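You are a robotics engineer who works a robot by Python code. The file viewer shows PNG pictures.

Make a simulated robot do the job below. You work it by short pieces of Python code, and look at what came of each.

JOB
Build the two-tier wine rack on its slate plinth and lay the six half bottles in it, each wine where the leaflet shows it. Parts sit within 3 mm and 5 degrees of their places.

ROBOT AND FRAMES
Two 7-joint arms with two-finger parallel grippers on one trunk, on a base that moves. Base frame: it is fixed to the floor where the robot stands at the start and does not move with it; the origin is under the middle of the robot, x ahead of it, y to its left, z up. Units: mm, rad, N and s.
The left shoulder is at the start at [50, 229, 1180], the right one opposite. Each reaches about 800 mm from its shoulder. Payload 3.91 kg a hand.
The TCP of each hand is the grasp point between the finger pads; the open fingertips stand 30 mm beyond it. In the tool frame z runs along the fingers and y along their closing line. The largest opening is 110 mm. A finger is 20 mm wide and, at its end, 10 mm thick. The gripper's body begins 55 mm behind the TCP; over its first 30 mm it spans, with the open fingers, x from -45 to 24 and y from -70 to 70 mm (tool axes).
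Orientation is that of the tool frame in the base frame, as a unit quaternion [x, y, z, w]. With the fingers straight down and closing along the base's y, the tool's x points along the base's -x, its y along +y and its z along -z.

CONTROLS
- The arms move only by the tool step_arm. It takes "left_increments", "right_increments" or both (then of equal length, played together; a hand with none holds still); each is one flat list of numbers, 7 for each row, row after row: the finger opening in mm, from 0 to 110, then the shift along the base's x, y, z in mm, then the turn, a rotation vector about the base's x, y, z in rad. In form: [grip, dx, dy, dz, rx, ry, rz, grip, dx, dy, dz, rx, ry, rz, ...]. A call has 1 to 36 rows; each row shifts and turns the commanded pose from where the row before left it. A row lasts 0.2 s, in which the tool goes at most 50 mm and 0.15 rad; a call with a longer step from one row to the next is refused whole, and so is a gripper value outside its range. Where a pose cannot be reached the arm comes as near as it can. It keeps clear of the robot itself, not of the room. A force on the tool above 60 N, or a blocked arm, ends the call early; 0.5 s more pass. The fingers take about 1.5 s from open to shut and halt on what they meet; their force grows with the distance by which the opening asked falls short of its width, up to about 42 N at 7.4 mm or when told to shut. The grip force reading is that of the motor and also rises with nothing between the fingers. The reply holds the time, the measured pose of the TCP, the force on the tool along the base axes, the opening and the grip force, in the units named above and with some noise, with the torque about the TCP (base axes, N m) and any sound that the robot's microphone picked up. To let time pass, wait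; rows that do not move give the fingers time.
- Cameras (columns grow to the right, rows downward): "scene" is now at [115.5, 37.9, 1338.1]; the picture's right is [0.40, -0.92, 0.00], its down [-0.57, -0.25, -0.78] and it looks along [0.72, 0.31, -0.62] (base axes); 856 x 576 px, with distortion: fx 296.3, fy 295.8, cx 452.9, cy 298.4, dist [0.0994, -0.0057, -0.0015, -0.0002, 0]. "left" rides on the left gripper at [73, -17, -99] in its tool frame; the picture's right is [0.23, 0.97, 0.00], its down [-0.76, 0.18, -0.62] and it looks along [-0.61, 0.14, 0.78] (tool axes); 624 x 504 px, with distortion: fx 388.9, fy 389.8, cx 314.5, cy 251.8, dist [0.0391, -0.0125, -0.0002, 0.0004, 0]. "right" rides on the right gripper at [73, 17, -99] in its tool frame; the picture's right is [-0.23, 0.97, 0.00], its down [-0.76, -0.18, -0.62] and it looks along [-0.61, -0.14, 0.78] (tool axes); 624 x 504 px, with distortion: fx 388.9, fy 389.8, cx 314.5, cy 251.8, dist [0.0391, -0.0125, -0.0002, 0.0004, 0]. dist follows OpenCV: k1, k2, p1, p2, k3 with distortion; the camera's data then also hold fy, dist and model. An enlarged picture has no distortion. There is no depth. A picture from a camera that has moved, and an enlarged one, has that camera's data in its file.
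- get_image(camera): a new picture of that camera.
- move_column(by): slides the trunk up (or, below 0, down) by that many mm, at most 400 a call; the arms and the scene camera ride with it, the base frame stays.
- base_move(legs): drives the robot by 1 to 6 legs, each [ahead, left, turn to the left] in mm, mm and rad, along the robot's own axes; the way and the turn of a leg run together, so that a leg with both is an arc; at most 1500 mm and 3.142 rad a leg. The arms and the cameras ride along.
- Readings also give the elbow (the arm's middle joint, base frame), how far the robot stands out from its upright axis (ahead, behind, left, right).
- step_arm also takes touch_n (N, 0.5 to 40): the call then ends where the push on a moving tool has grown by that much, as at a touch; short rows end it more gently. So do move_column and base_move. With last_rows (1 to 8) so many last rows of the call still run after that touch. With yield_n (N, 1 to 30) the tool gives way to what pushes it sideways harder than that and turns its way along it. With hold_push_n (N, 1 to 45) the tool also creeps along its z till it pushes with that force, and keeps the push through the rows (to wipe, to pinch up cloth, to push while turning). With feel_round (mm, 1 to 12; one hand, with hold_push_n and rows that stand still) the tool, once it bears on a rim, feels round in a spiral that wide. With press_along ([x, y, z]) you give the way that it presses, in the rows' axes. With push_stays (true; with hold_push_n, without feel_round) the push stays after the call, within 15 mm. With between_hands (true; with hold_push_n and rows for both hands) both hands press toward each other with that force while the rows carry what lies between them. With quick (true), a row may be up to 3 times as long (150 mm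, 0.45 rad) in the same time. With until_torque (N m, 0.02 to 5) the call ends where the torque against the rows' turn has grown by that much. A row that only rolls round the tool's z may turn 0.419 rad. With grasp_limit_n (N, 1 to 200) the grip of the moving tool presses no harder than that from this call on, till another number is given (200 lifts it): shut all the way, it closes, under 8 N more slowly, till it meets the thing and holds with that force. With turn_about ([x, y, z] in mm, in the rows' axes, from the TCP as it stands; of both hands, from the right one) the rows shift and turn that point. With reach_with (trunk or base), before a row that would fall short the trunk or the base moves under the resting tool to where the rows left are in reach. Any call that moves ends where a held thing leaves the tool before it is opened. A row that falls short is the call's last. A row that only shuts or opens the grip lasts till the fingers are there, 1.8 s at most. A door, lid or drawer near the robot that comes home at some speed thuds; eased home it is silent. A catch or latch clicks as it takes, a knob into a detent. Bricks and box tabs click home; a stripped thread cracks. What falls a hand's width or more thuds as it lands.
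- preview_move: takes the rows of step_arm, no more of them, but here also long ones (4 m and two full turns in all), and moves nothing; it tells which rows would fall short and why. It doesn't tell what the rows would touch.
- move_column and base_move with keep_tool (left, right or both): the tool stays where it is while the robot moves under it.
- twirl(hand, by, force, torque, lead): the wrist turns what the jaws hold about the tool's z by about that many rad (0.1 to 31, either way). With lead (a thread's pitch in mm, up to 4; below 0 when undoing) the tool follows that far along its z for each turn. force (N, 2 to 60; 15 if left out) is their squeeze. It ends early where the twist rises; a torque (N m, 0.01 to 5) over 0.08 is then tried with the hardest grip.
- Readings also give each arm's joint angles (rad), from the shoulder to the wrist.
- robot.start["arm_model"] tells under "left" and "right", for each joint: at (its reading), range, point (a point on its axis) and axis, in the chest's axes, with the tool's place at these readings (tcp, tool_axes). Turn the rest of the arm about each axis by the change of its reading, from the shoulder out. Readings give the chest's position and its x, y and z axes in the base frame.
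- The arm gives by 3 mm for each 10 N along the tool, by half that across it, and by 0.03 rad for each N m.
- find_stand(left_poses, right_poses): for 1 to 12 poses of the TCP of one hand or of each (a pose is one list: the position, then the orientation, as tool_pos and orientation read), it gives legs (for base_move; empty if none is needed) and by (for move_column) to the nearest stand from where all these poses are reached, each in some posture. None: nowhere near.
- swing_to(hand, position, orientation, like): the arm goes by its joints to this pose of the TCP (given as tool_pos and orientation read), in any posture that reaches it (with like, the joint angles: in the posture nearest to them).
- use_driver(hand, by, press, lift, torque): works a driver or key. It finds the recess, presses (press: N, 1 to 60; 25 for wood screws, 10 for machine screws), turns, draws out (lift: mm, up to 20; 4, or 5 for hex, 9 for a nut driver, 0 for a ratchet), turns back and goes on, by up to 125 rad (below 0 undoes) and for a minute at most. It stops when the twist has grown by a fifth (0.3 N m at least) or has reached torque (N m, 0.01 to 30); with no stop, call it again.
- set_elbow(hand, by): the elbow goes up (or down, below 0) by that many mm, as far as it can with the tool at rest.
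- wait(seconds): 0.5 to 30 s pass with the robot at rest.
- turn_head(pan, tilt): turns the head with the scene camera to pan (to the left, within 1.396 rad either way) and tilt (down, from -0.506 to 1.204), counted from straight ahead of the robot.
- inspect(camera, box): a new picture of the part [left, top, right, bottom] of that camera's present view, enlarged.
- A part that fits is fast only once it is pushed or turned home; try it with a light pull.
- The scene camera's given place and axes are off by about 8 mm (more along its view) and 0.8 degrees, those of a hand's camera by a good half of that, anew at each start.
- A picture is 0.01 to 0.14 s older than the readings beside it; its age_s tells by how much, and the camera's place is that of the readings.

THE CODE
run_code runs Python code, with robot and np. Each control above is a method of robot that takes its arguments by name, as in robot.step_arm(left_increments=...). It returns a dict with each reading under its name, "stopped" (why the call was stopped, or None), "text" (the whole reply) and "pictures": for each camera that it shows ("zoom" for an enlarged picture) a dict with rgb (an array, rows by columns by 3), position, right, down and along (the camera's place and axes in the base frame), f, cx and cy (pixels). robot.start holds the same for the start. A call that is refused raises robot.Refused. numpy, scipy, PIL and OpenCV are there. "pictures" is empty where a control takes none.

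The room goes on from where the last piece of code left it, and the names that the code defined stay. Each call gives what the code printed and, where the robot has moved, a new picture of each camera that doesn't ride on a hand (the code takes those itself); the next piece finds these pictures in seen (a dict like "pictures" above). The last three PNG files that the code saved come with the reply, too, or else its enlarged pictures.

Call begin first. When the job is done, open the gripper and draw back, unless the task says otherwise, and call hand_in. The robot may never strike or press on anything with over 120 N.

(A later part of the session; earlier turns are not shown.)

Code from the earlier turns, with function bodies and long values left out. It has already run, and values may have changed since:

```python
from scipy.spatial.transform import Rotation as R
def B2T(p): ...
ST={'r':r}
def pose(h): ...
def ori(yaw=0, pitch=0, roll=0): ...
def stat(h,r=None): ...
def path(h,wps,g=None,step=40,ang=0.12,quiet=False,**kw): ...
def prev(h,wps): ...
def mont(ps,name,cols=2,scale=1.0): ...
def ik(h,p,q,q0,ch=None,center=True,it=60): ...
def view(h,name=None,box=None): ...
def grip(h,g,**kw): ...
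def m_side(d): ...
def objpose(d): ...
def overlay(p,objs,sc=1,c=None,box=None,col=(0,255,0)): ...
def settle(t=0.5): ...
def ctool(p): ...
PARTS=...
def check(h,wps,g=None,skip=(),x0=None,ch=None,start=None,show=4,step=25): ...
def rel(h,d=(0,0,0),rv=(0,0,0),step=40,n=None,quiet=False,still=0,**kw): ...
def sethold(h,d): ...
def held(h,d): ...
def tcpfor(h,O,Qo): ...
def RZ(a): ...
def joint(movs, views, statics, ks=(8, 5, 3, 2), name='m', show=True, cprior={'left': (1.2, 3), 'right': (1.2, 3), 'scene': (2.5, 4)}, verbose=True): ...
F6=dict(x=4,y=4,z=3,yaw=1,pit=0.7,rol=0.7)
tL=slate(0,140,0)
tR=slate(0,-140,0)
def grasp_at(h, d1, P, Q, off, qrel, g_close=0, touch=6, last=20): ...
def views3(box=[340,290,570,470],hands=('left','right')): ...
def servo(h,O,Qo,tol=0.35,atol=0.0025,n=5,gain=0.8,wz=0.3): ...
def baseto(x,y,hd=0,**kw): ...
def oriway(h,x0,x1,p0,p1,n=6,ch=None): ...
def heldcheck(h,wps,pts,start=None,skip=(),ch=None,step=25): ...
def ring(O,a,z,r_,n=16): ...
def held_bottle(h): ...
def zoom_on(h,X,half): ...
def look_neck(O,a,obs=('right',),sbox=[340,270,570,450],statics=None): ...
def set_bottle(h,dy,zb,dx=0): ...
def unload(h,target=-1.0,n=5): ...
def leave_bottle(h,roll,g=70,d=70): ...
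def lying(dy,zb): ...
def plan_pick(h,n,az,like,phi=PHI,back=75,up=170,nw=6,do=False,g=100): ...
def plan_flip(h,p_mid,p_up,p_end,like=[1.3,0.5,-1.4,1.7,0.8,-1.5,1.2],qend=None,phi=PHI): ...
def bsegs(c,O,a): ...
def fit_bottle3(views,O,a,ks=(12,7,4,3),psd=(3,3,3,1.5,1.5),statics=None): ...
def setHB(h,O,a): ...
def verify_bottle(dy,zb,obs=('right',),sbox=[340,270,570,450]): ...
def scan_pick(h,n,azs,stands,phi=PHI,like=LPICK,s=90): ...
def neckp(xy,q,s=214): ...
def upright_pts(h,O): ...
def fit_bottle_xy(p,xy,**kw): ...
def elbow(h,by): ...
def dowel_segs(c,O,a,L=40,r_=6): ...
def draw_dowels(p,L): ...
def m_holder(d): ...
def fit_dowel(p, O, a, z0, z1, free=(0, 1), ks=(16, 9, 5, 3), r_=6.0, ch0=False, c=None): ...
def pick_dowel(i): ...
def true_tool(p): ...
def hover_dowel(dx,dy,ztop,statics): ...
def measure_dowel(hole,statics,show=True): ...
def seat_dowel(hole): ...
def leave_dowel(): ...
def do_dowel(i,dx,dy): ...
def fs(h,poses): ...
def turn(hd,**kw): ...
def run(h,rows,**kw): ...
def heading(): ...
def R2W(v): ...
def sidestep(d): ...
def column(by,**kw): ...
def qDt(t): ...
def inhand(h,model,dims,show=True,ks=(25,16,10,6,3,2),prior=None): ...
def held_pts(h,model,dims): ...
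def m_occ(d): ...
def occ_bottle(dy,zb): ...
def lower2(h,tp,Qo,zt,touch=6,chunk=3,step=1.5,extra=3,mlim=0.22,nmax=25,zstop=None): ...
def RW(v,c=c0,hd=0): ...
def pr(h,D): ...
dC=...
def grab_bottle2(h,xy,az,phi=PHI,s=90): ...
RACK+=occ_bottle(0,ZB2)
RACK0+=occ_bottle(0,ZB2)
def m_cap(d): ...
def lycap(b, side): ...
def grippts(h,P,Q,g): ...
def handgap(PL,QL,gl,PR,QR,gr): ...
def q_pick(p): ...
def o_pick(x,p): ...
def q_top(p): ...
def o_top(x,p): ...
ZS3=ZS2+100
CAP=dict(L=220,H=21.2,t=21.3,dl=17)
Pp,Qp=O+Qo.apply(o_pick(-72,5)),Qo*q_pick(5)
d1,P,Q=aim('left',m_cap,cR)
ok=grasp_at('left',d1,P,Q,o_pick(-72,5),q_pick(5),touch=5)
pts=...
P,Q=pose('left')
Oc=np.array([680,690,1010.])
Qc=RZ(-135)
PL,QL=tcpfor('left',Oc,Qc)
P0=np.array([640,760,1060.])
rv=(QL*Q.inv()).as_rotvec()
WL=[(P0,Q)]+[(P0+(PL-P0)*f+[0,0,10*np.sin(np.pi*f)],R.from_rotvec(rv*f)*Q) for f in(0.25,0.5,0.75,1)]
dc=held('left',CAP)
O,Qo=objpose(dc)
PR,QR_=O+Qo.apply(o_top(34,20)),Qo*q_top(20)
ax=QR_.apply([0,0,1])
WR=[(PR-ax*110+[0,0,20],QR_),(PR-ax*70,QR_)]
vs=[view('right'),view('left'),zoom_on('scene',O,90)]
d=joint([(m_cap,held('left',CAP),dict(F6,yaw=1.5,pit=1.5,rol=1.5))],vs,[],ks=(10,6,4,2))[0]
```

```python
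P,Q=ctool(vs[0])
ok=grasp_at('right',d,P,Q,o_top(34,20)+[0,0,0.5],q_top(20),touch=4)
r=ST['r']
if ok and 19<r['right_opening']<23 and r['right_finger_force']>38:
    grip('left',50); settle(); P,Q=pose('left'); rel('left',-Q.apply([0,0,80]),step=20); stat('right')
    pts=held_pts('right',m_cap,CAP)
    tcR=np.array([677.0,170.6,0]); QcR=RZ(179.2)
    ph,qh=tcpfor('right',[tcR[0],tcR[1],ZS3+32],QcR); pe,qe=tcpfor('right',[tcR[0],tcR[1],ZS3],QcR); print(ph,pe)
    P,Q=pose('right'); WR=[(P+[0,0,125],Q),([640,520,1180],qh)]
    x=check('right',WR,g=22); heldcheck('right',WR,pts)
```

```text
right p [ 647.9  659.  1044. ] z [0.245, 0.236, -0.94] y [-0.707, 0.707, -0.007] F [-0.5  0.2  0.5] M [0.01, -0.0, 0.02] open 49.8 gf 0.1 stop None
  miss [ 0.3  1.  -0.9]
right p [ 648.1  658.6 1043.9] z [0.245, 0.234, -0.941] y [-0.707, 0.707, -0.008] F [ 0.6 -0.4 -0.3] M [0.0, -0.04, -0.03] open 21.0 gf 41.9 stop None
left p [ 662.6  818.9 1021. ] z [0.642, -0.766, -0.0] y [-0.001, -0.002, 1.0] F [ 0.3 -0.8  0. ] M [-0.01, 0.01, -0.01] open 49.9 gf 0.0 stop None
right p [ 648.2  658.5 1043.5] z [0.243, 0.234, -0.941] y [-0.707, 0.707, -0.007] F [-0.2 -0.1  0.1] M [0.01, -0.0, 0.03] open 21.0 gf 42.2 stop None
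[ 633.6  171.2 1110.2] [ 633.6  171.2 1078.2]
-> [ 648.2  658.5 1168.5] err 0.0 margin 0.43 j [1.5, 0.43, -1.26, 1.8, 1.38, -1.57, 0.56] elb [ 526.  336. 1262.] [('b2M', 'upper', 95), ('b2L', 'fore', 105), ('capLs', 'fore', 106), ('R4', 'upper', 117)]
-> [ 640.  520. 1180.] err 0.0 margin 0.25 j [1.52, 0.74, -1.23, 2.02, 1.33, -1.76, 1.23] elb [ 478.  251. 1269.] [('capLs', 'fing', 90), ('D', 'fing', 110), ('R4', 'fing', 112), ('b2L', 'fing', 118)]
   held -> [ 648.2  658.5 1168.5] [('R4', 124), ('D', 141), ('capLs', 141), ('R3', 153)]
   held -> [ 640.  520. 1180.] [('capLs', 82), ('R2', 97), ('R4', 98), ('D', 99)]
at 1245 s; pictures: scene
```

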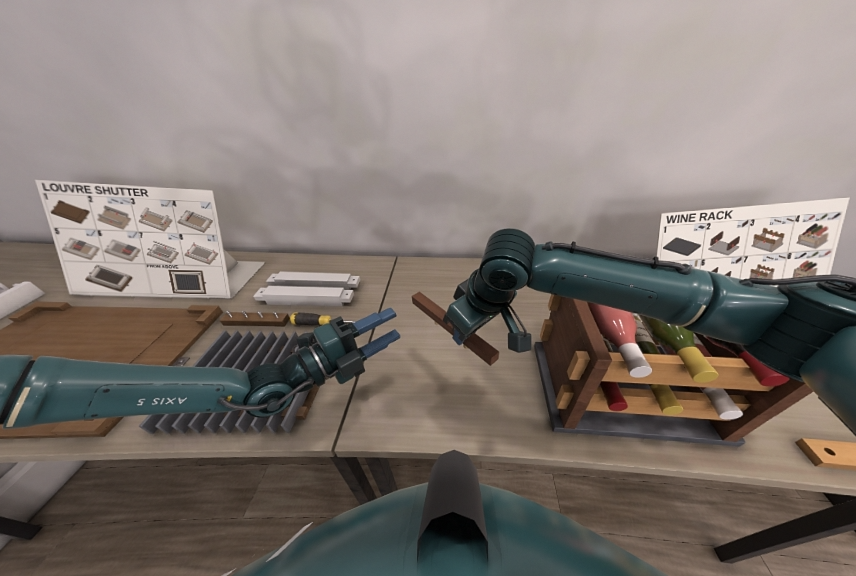

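```python
path('right',WR,step=25)
PLo=np.array([690,810,1130.]); QLo=ori(-88,25)
x0=np.array(ST['r']['left_joint angles']); x1,e,m,el=ik('left',PLo,QLo,[1.3,0.8,-1.2,1.7,1.6,-1.4,-0.6]); print(x1,e,m)
WL=oriway('left',x0,x1,pose('left')[0],PLo,8); x=check('left',WL,g=50); print([round(handgap(w[0],w[1],50,*pose('right'),22)) for w in WL])
r=prev('left',WL)
if 'every row is in reach' in r['text']:
    path('left',WL,g=50,step=30); elbow('left',80)
    WL=[([700,840,1190],ori(-88,18))]; check('left',WL); path('left',WL)
    print(ST['r']['left_joint angles'],B2T(ST['r']['left_elbow']),B2T(ST['r']['right_elbow']))
```

```text
right p [ 638.8  519.8 1180.1] z [0.344, -0.004, -0.939] y [0.014, 1.0, 0.001] F [-0.7  0.8 -1.1] M [-0.03, 0.03, -0.01] open 21.0 gf 42.3 stop None
[ 1.5  0.7 -1.5  1.6  1.8 -1.3 -0.7] 2.1697487740155427e-13 0.6748409655332768
-> [ 666.3  817.8 1034.8] err 0.0 margin 0.44 j [1.19, 0.93, -2.03, 1.94, -1.24, -0.92, 0.88] elb [ 408. 1141. 1196.] [('table', 'any', 132), ('R4', 'fing', 319), ('R2', 'fing', 322), ('R3', 'fing', 322)]
-> [ 669.7  816.7 1048.4] err 0.0 margin 0.47 j [1.12, 0.83, -1.93, 2.04, -0.86, -1.22, 0.56] elb [ 423. 1121. 1175.] [('table', 'any', 139), ('R4', 'body', 300), ('R3', 'body', 302), ('D', 'body', 318)]
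-> [ 673.1  815.6 1062. ] err 0.0 margin 0.41 j [1.11, 0.72, -1.8, 2.11, -0.51, -1.51, 0.37] elb [ 445. 1094. 1165.] [('table', 'any', 159), ('R4', 'body', 279), ('R3', 'body', 286), ('D', 'body', 295)]
-> [ 676.5  814.4 1075.6] err 0.0 margin 0.31 j [1.15, 0.63, -1.63, 2.12, -0.11, -1.7, 0.26] elb [ 465. 1071. 1169.] [('table', 'any', 183), ('R4', 'body', 255), ('capLs', 'body', 270), ('D', 'body', 270)]
-> [ 679.8  813.3 1089.2] err 0.0 margin 0.24 j [1.2, 0.59, -1.44, 2.08, 0.32, -1.77, 0.16] elb [ 477. 1062. 1183.] [('table', 'any', 213), ('R4', 'body', 251), ('capLs', 'body', 263), ('D', 'body', 267)]
-> [ 683.2  812.2 1102.8] err 0.0 margin 0.27 j [1.24, 0.61, -1.25, 1.98, 0.76, -1.72, -0.01] elb [ 479. 1067. 1197.] [('table', 'any', 225), ('R4', 'body', 259), ('capLs', 'body', 270), ('D', 'body', 275)]
-> [ 686.6  811.1 1116.4] err 0.0 margin 0.33 j [1.24, 0.64, -1.09, 1.81, 1.18, -1.63, -0.3] elb [ 475. 1076. 1204.] [('table', 'any', 241), ('R4', 'body', 276), ('capLs', 'body', 287), ('D', 'body', 293)]
-> [ 690.  810. 1130.] err 0.0 margin 0.39 j [1.21, 0.63, -0.96, 1.57, 1.56, -1.62, -0.69] elb [ 474. 1075. 1198.] [('table', 'any', 261), ('R4', 'body', 312), ('capLs', 'body', 319), ('R2', 'fing', 320)]
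[253, 227, 201, 164, 138, 139, 173, 202]
every row is in reach
left p [ 692.2  810.9 1127.8] z [0.012, -0.424, -0.906] y [0.999, 0.034, -0.002] F [-0.2 -0.2 -0.4] M [-0.04, 0.01, -0.02] open 49.9 gf 0.1 stop None
  elbow [ 471.1 1095.5 1278.2] [1.538, 0.726, -1.475, 1.56, 1.838, -1.318, -0.744]
-> [ 700.  840. 1190.] err 0.0 margin 0.48 j [1.69, 0.7, -1.47, 1.48, 1.86, -1.53, -0.75] elb [ 473. 1090. 1313.] [('table', 'any', 295), ('R4', 'fing', 332), ('R2', 'fing', 334), ('capLs', 'fing', 341)]
left p [ 701.9  841.  1190.5] z [0.013, -0.307, -0.952] y [0.999, 0.034, 0.003] F [-0.  -0.3 -0.5] M [0.01, -0.0, 0.0] open 49.9 gf 0.0 stop None
[1.686, 0.696, -1.447, 1.464, 1.855, -1.546, -0.749] [ 473.9 1089.4 1309.4] [ 475.4  251.  1267.5]
at 1256 s; pictures: scene
```

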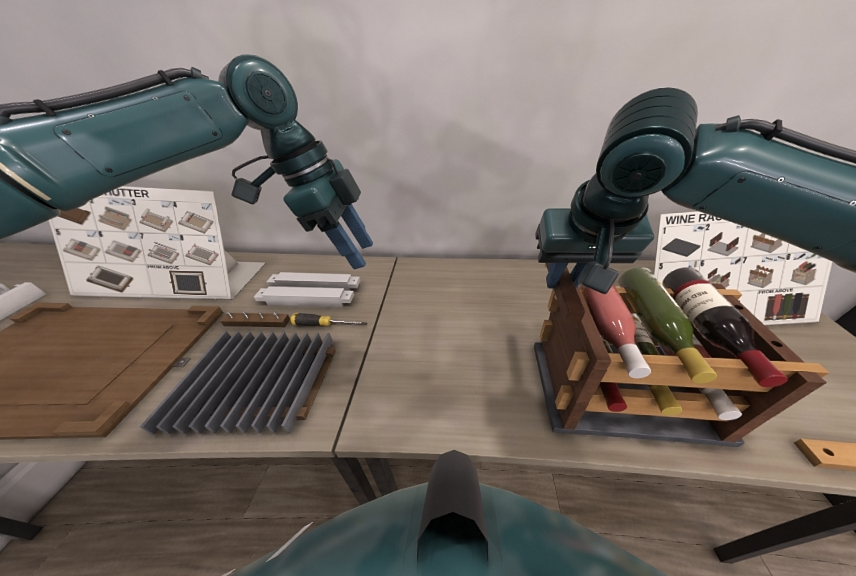

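```python
baseto(165,190,0)
WR=[([ph[0],ph[1],1155],qh),(ph,qh)]; x=check('right',WR,g=22); heldcheck('right',WR,pts); check('right',[(pe,qe)],g=28,x0=x,start=(ph,qh))
WL=[([705,335,1175],ori(-88,18))]; check('left',WL,g=110); print(handgap(WL[-1][0],WL[-1][1],110,ph+[0,0,45],qh,22),handgap(WL[-1][0],WL[-1][1],110,ph,qh,22))
path('right',WR,step=20); path('left',WL,g=110)
zs=zoom_on('scene',np.array([680,215,1000.]),110)
vs=[zs,view('left'),view('right')]
RACK2=[o for o in RACK0]+[PARTS['D']]
d,dC=joint([(m_cap,held('right',CAP),dict(F6,pit=0.7,rol=0.4,yaw=0.5,H=0.5,t=0.5)),(m_side,dict(dC),dict(x=1,y=1,yaw=0.3,rol=0.4))],vs,RACK2,ks=(10,6,4,3,2)); print(held('right',CAP))
```

```text
base [ 165.6  183.6 1277.5] hd 0.2 dt 5.4 None ['stops so far: 1']
-> [ 633.6  171.2 1155. ] err 0.0 margin 0.24 j [1.52, 0.3, -1.33, 1.77, 1.21, -1.75, 1.41] elb [ 518. -117. 1266.] [('b2R', 'fing', 59), ('C', 'fing', 79), ('R4', 'fing', 86), ('b2M', 'fing', 114)]
-> [ 633.6  171.2 1110.2] err 0.0 margin 0.29 j [1.44, 0.31, -1.39, 1.78, 1.13, -1.69, 1.42] elb [ 516. -120. 1243.] [('b2R', 'fing', 23), ('C', 'fing', 34), ('R4', 'fing', 48), ('b2M', 'fing', 94)]
   held -> [ 633.6  171.2 1155. ] [('b2R', 47), ('C', 59), ('R4', 66), ('R2', 67)]
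   held -> [ 633.6  171.2 1110.2] [('C', 15), ('b2R', 21), ('R4', 32), ('R2', 32)]
-> [ 633.6  171.2 1078.2] err 0.0 margin 0.34 j [1.39, 0.32, -1.44, 1.78, 1.07, -1.64, 1.43] elb [ 513. -122. 1227.] [('b2R', 'fing', 2), ('C', 'fing', 4), ('R4', 'fing', 32), ('b2M', 'fing', 80)]
-> [ 705.  335. 1175.] err 0.0 margin 0.48 j [1.66, 0.64, -1.46, 1.39, 1.83, -1.52, -0.77] elb [ 474.  582. 1303.] [('b2M', 'fing', 72), ('b2L', 'fing', 83), ('R2', 'fing', 99), ('R4', 'fing', 106)]
65.61742382160466 66.068139792925
right p [ 631.4  170.7 1111.2] z [0.338, -0.007, -0.941] y [0.015, 1.0, -0.002] F [-0.3  0.  -0.5] M [-0.04, 0.04, 0.0] open 20.9 gf 41.7 stop None
left p [ 705.1  335.9 1174.6] z [0.01, -0.309, -0.951] y [0.999, 0.033, -0.0] F [0.9 0.5 0.1] M [-0.01, -0.02, -0.01] open 109.6 gf 0.1 stop None
 cams [[1.1, -4.1, 0.0, 4.6, 0.8, 2.9], [1.4, 0.2, 1.7, 0.0, 0.5, 1.6], [1.7, -2.1, 1.0, 4.0, 2.1, 3.8]] med 0.19 n 923
   x=675.28(0.23) y=167.10(0.22) z=1078.73(0.24) yaw=179.08(0.12) pit=-0.02(0.13) rol=-0.02(0.22) H=20.63(0.17) t=21.71(0.12)
   x=677.46(0.18) y=170.54(0.18) yaw=-0.64(0.08) rol=0.20(0.10)
{'L': 220, 'H': 21.2, 't': 21.3, 'dl': 17, 'x': np.float64(674.4295970487852), 'y': np.float64(169.8596251849374), 'z': np.float64(1076.7581674194914), 'yaw': np.float64(179.14289941253102), 'pit': np.float64(-0.23112788787841784), 'rol': np.float64(0.09662557579949738)}
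at 1266 s; pictures: scene, m.png
```

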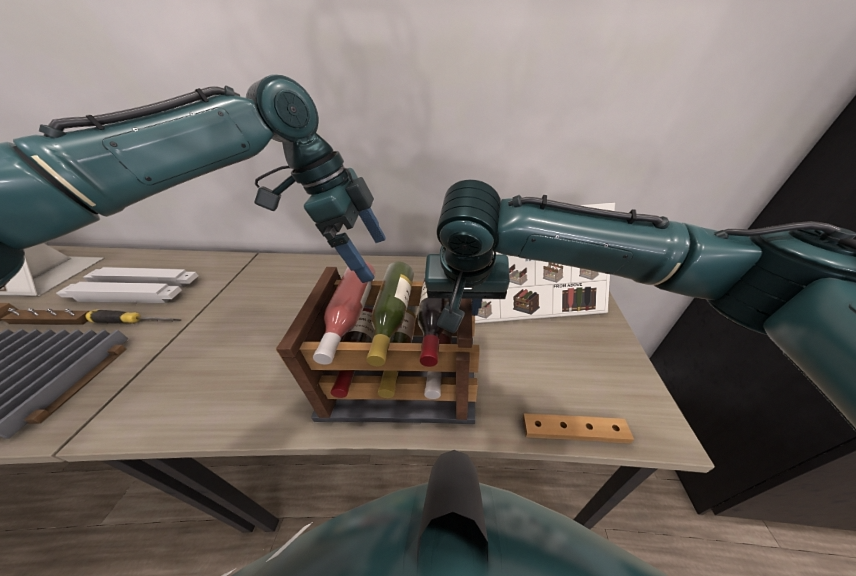

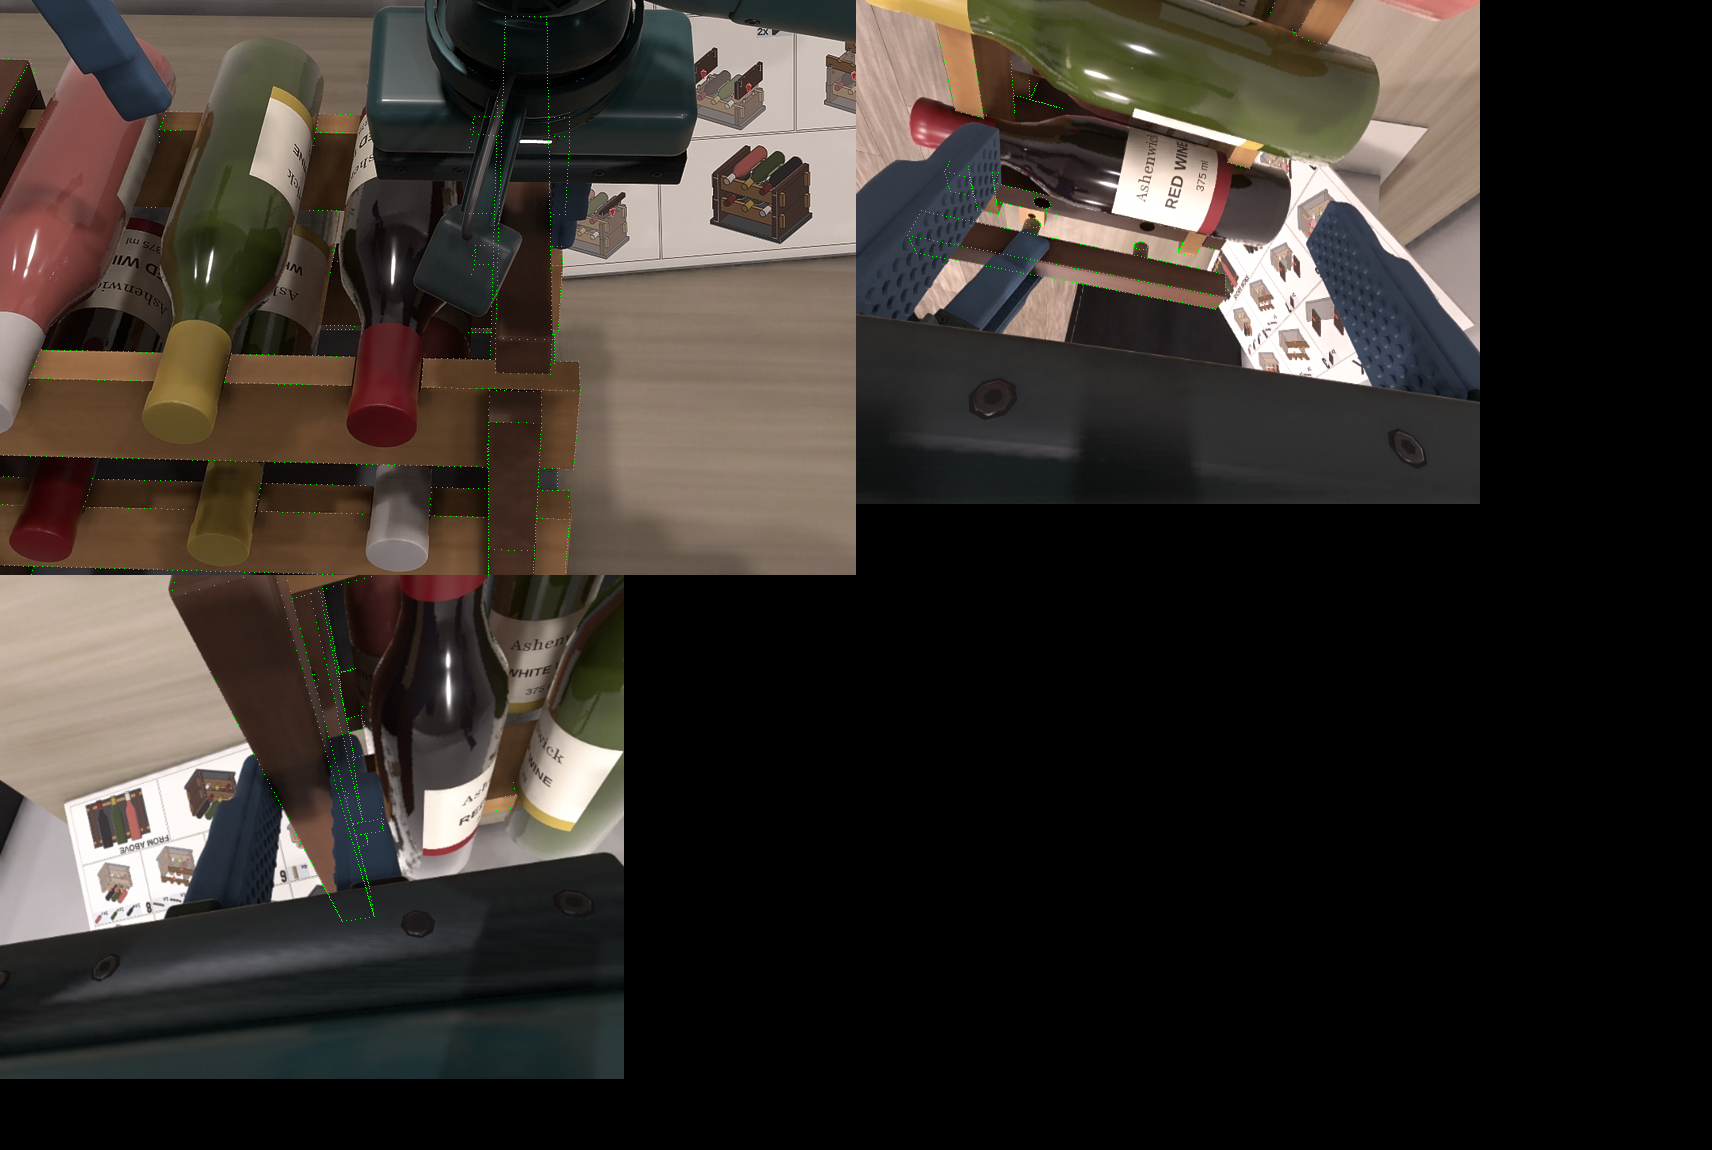

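```python
sethold('right',d)
tcR=np.array([677.4,170.3,0]); QcR=RZ(179.25)
servo('right',[tcR[0],tcR[1],ZS3+22.5],QcR,n=4,gain=0.6)
zl=zoom_on('left',np.array([677,170,1055.]),110)
vs=[zoom_on('scene',np.array([680,215,1000.]),110),view('left'),view('right')]
d,dC=joint([(m_cap,held('right',CAP),dict(F6,pit=0.5,rol=0.3,yaw=0.4,H=0.5,t=0.5)),(m_side,dict(dC),dict(x=1,y=1,yaw=0.3,rol=0.4))],vs,RACK2,ks=(6,4,3,2),show=False); print(held('right',CAP))
zl['extra']=vs[1]['extra']; mont([overlay(zl,[(m_cap,d),(m_side,dC)],2)],'m',cols=1)
```

```text
servo 3 [-0.2 -0.3 -0.2] [-0.2 10.   2.6] F [ 0.3 -0.6 -0.1]
 cams [[0.7, -4.1, 0.2, 4.6, 0.5, 3.0], [1.1, 0.2, 1.9, -0.1, -0.2, 1.5], [-0.2, -1.3, 1.8, 5.1, 2.7, 3.8]] med 0.21 n 897
   x=677.09(0.24) y=170.18(0.21) z=1066.94(0.26) yaw=179.25(0.11) pit=0.57(0.14) rol=-0.03(0.20) H=20.47(0.18) t=21.62(0.12)
   x=677.78(0.18) y=170.52(0.19) yaw=-0.62(0.09) rol=0.22(0.11)
{'L': 220, 'H': 21.2, 't': 21.3, 'dl': 17, 'x': np.float64(677.9255527282821), 'y': np.float64(170.50665178199878), 'z': np.float64(1066.6934065785197), 'yaw': np.float64(179.10344435463108), 'pit': np.float64(0.5717714168609468), 'rol': np.float64(-0.022161622662629128)}
at 1268 s; pictures: scene, m.png
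```

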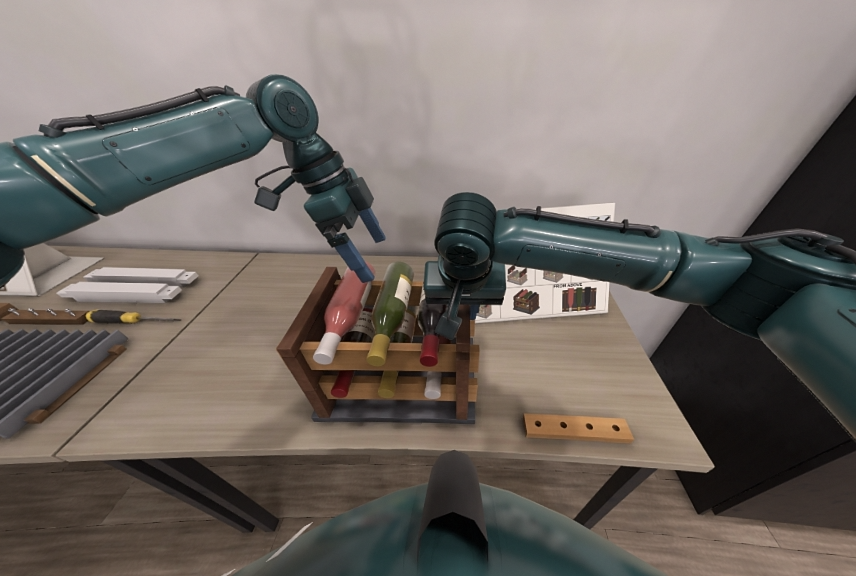

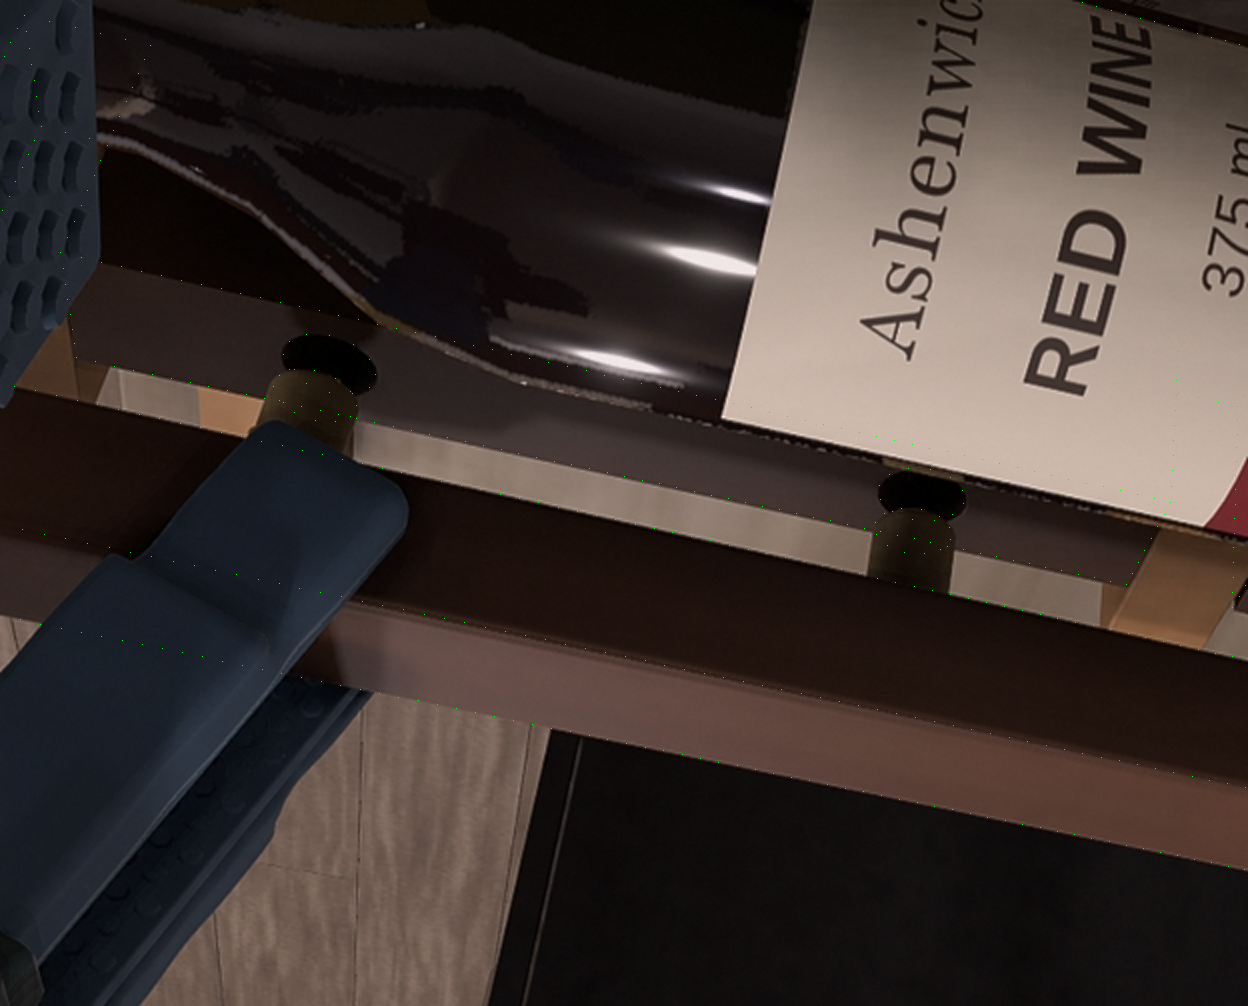

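```python
sethold('right',dict(d,z=1066.4))
tcR=np.array([677.7,170.3,0]); QcR=RZ(179.3)
servo('right',[tcR[0],tcR[1],ZS3+20],QcR,n=3,gain=0.6)
rem=lower2('right',tcR,QcR,ZS3,touch=4,chunk=2.5,step=1.25,mlim=0.2); print(rem)
```

```text
servo 2 [1.6 0.7 0.7] [-1.2 -2.3  3.1] F [ 0.4 -0.1 -1.2]
   rem 16.1 exy [-1.8 -0.1] F [ 0.5 -0.6 -0.7] M [-0.01, 0.03, 0.03] None
   rem 14.6 exy [-1.1  0.3] F [-0.6 -1.   0.7] M [-0.05, -0.02, -0.08] None
   rem 13.0 exy [0.8 1.1] F [ 0.1  0.6 -0.8] M [-0.01, 0.08, 0.02] None
   rem 11.1 exy [0.2 0.5] F [-1.8 -2.1 -0.2] M [-0.07, 0.05, -0.14] None
   rem 7.2 exy [0.3 1.2] F [-0.  -0.1 -0.6] M [-0.02, 0.04, -0.04] None
   rem 5.5 exy [0.9 1.6] F [-0.2 -3.  -0.3] M [-0.11, 0.03, -0.02] None
   rem 4.0 exy [0.3 2.3] F [-0.2 -2.3  0.5] M [-0.14, 0.06, 0.02] None
   rem 0.0 exy [0.5 0.1] F [ 0.3 -2.4  0.9] M [-0.12, -0.22, -0.03] None
0.048190342996122126
at 1276 s; pictures: scene
```

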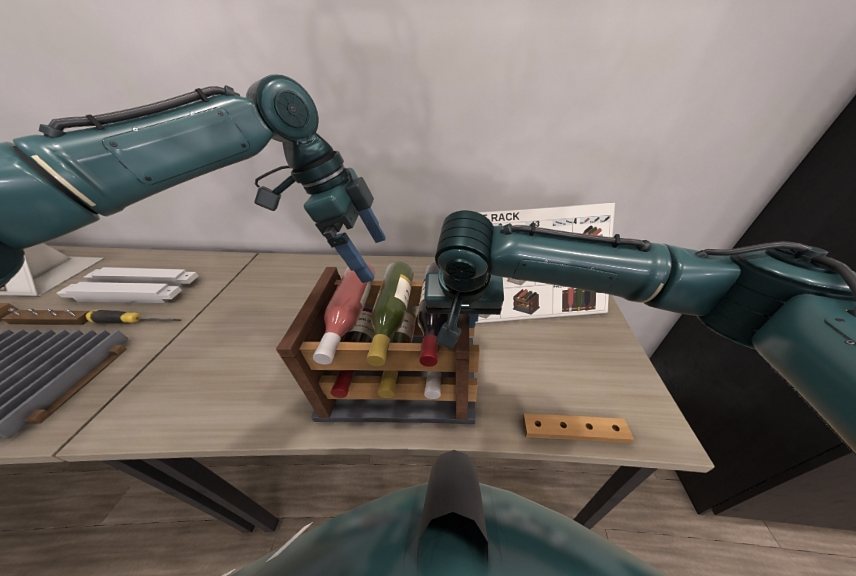

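```python
rel('right',[0,-0.8,0],n=1,still=1,quiet=True); pr('right',CAP)
for i in range(3):
    rel('right',[0,0,-1.2],n=1,still=1,quiet=True); pr('right',CAP)
    if B2T(ST['r']['right_contact_force'])[2]>6: break
zl=zoom_on('left',np.array([677,170,1055.]),170)
rel('right',[0,0,1.5],quiet=True); pr('right',CAP)
grip('right',27); settle(); stat('right')
rel('right',[-14,-0.5,40],step=8); rel('right',[-20,0,60],step=20)
mont([zl],'m',cols=1,scale=2)
```

```text
[677.39, 170.21, 1043.66, 179.25, -0.0, -0.14] F [-2.4 -2.   0.1] [-0.11, -0.02, -0.1]
[677.27, 170.12, 1043.58, 179.27, -0.09, -0.27] F [ 0.2 -1.5  4.1] [-0.11, 0.11, -0.04]
[677.27, 170.12, 1043.58, 179.27, -0.09, -0.27] F [ 0.1 -2.   5.1] [-0.12, 0.13, -0.03]
[677.27, 170.12, 1043.58, 179.27, -0.09, -0.27] F [ 0.2 -1.2  8. ] [-0.12, 0.18, 0.01]
[677.27, 170.12, 1043.58, 179.27, -0.09, -0.27] F [-0.5 -1.1  5. ] [-0.08, 0.12, -0.03]
right p [ 634.   173.7 1076.8] z [0.337, -0.002, -0.941] y [0.014, 1.0, 0.003] F [-0.4 -0.  -0.1] M [-0.0, -0.01, 0.01] open 26.8 gf 0.1 stop None
right p [ 619.6  172.  1115.7] z [0.337, -0.0, -0.941] y [0.012, 1.0, 0.004] F [-0.3 -0.4  0.6] M [0.01, -0.01, 0.0] open 26.8 gf 0.0 stop None
right p [ 600.1  173.5 1173.8] z [0.337, -0.002, -0.941] y [0.014, 1.0, 0.003] F [ 0.  -0.4 -0.3] M [0.01, -0.01, 0.01] open 26.8 gf 0.0 stop None
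at 1283 s; pictures: scene, m.png
```

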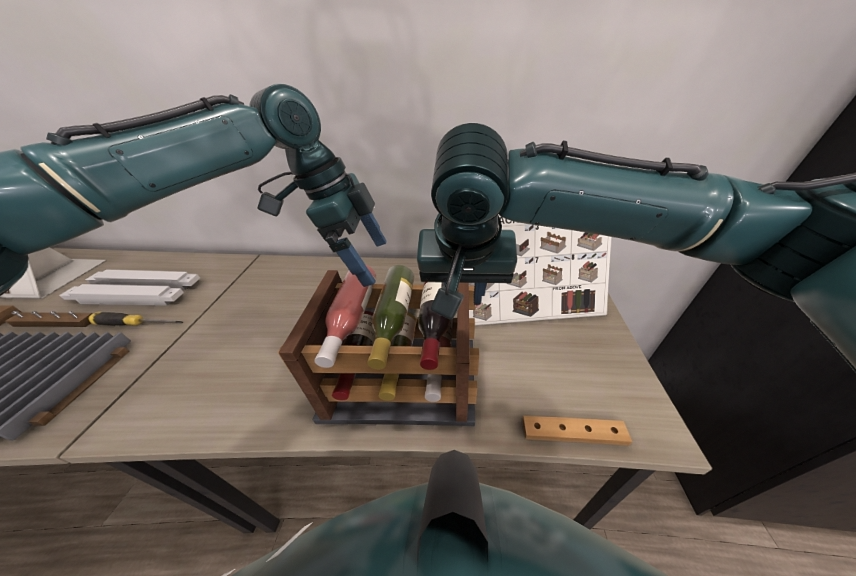

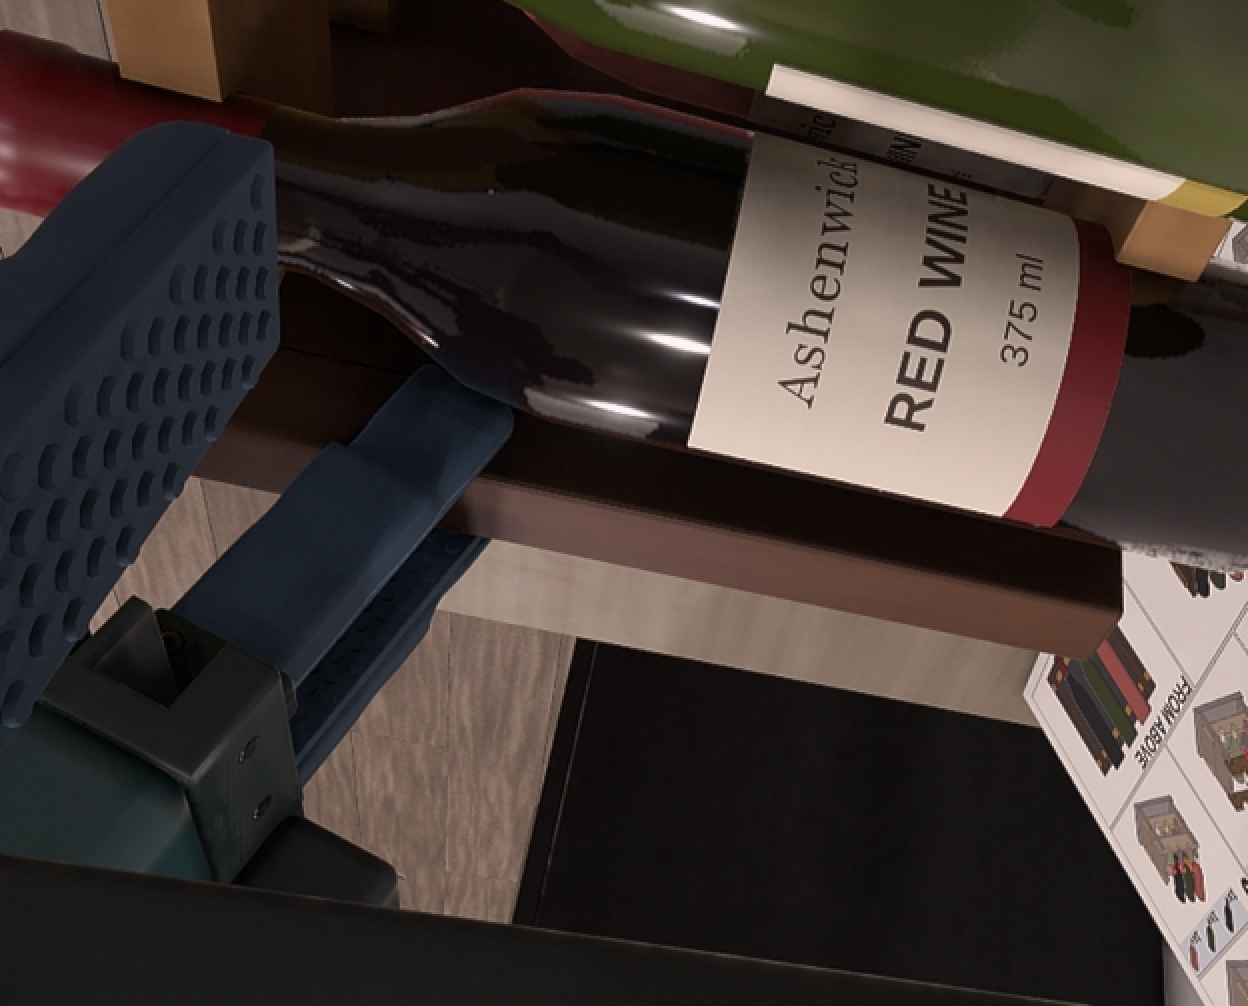

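```python
cRs=dict(CAP,H=21.6,x=tR[0],y=tR[1],z=ZS3,yaw=179.18,pit=0,rol=0); PARTS['capRs']=(m_cap,cRs); RACK.append((m_cap,cRs))
baseto(165,310,0)
WR=[([610,150,1185],ori(40,20)),([640,-10,1120],ori(85,40))]; check('right',WR,g=110); path('right',WR,g=110)
WL=[([690,560,1170],ori(-88,25)),([670,630,1120],ori(-88,40))]; check('left',WL,g=110); path('left',WL,g=110)
SBOX=[335,235,570,435]
vs=views3(SBOX)
nom={}
for n in ['A','B','C','D','R1','R2','R3','R4']: nom[n]=PARTS[n]
nom['capL']=(m_cap,dict(cRs,x=tL[0],y=tL[1])); nom['capR']=(m_cap,cRs)
occ=[o for o in RACK if o[0] is m_occ]
fr=dict(x=3,y=3,z=2,yaw=1)
ds=joint([(m,dict(dd),fr) for m,dd in nom.values()],vs,[PARTS['slate']]+occ,ks=(5,3,2),verbose=False)
for (n,(m,dd)),e in zip(nom.items(),ds): print(n,[round(float(e[k]-dd[k]),2) for k in('x','y','z','yaw')])
print([np.round(p['extra'],1).tolist() for p in vs])
```

```text
base [ 165.7  309.2 1284.8] hd 0.0 dt 1.9 None ['stops so far: 1']
-> [ 610.  150. 1185.] err 0.0 margin 0.29 j [1.51, 0.89, -1.23, 2.04, 1.52, -1.54, 0.44] elb [ 427. -148. 1279.] [('capRs', 'fing', 81), ('b2R', 'fing', 83), ('b2M', 'fing', 88), ('b2L', 'fing', 101)]
-> [ 640.  -10. 1120.] err 0.0 margin 0.48 j [1.17, 1.2, -1.11, 1.54, 2.08, -1.39, -1.21] elb [ 338. -202. 1243.] [('capRs', 'fing', 72), ('R4', 'fing', 89), ('C', 'fing', 92), ('b2R', 'fing', 97)]
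right p [ 639.1   -7.8 1121.8] z [0.064, 0.642, -0.764] y [-0.996, 0.09, -0.008] F [ 0.5 -0.1  0.4] M [-0.0, 0.02, -0.05] open 109.8 gf 0.1 stop None
-> [ 690.  560. 1170.] err 0.0 margin 0.49 j [1.6, 0.9, -1.41, 1.43, 1.93, -1.52, -0.98] elb [ 422.  771. 1287.] [('capLs', 'fing', 80), ('b2L', 'fing', 95), ('R2', 'fing', 100), ('D', 'fing', 101)]
-> [ 670.  630. 1120.] err 0.0 margin 0.52 j [1.39, 1.1, -1.34, 1.37, 2.15, -1.42, -1.32] elb [ 371.  808. 1254.] [('capLs', 'fing', 114), ('R4', 'fing', 118), ('R2', 'fing', 122), ('D', 'fing', 129)]
left p [ 669.   630.5 1118.7] z [0.028, -0.644, -0.765] y [0.999, 0.035, 0.008] F [-0.2 -0.2 -1. ] M [-0.03, -0.03, 0.01] open 109.6 gf 0.1 stop None
A [0.44, -0.07, -0.37, 0.07]
B [0.76, 0.19, -0.98, -0.19]
C [-0.36, 0.27, -0.41, -0.13]
D [0.94, 1.37, 0.79, 0.11]
R1 [0.42, -0.31, -0.54, -0.06]
R2 [0.27, 0.62, -0.81, -0.25]
R3 [0.34, -0.15, -0.49, -0.1]
R4 [0.07, 1.06, -0.51, -0.09]
capL [-1.2, 0.04, 2.87, 0.05]
capR [-0.17, 0.82, -0.51, -0.02]
[[0.1, 0.0, 1.4, 0.7, -0.4, -0.8], [0.5, -0.9, 1.5, -5.0, -1.0, 1.5], [0.5, -1.2, 0.6, 3.2, 0.5, -1.1]]
at 1290 s; pictures: scene, m.png
```

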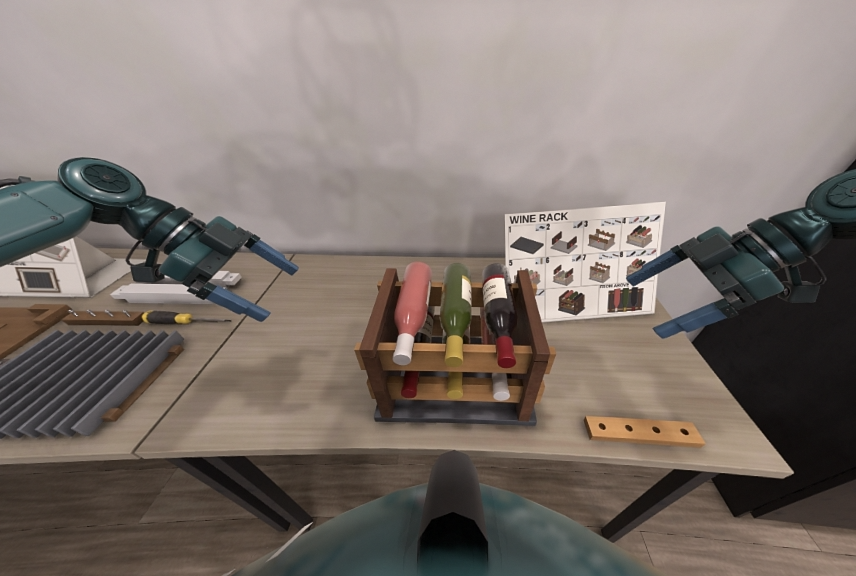

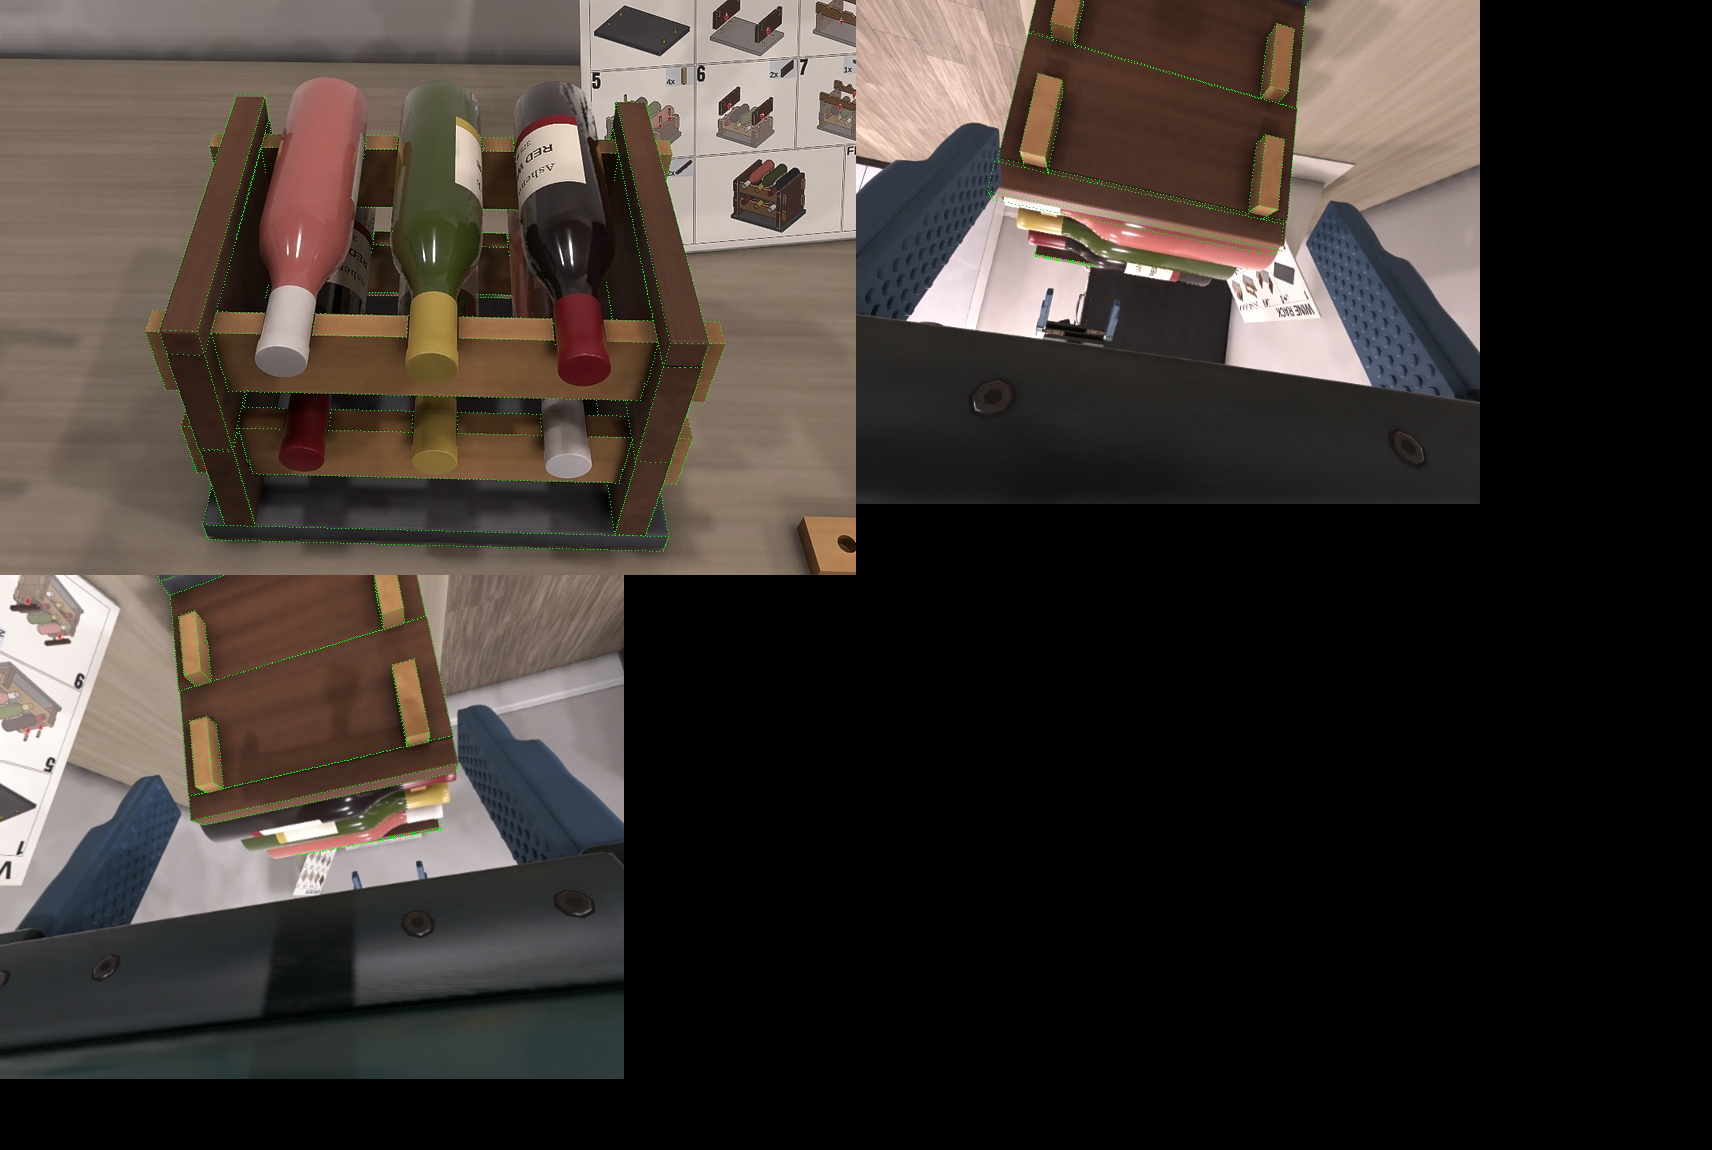

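```python
z1=zoom_on('left',np.array([682,462,1030.]),165); z2=zoom_on('right',np.array([677,159,1030.]),175)
z3=zoom_on('scene',np.array([572,451,1040.]),30); z4=zoom_on('scene',np.array([568,172,1040.]),30)
def br(p,g=0.65): return (255*(p['rgb']/255.)**g).astype(np.uint8)
mont([br(z1),br(z2)],'z',scale=1.4); mont([br(z3),br(z4)],'z2')
base=[o for o in RACK if o[0] is not m_cap]
e=joint([(m_cap,dict(nom['capL'][1]),dict(x=3,y=3,z=2,yaw=1,H=0.6)),(m_cap,dict(cRs),dict(x=3,y=3,z=2,yaw=1,H=0.6))],vs,base,ks=(5,3,2),show=False)
```

```text
cams [[0.9, -2.9, 2.0, 3.7, 1.1, 2.2], [0.1, -1.9, 1.5, -4.3, -2.1, -0.1], [1.1, -1.0, 1.0, 2.7, 1.7, -0.2]] med 0.34 n 1880
   x=681.54(0.29) y=450.03(0.13) z=1044.27(0.19) yaw=179.33(0.07) H=23.01(0.23)
   x=677.65(0.24) y=170.69(0.11) z=1043.45(0.17) yaw=179.33(0.07) H=21.60(0.17)
at 1290 s; pictures: z.png, z2.png
```

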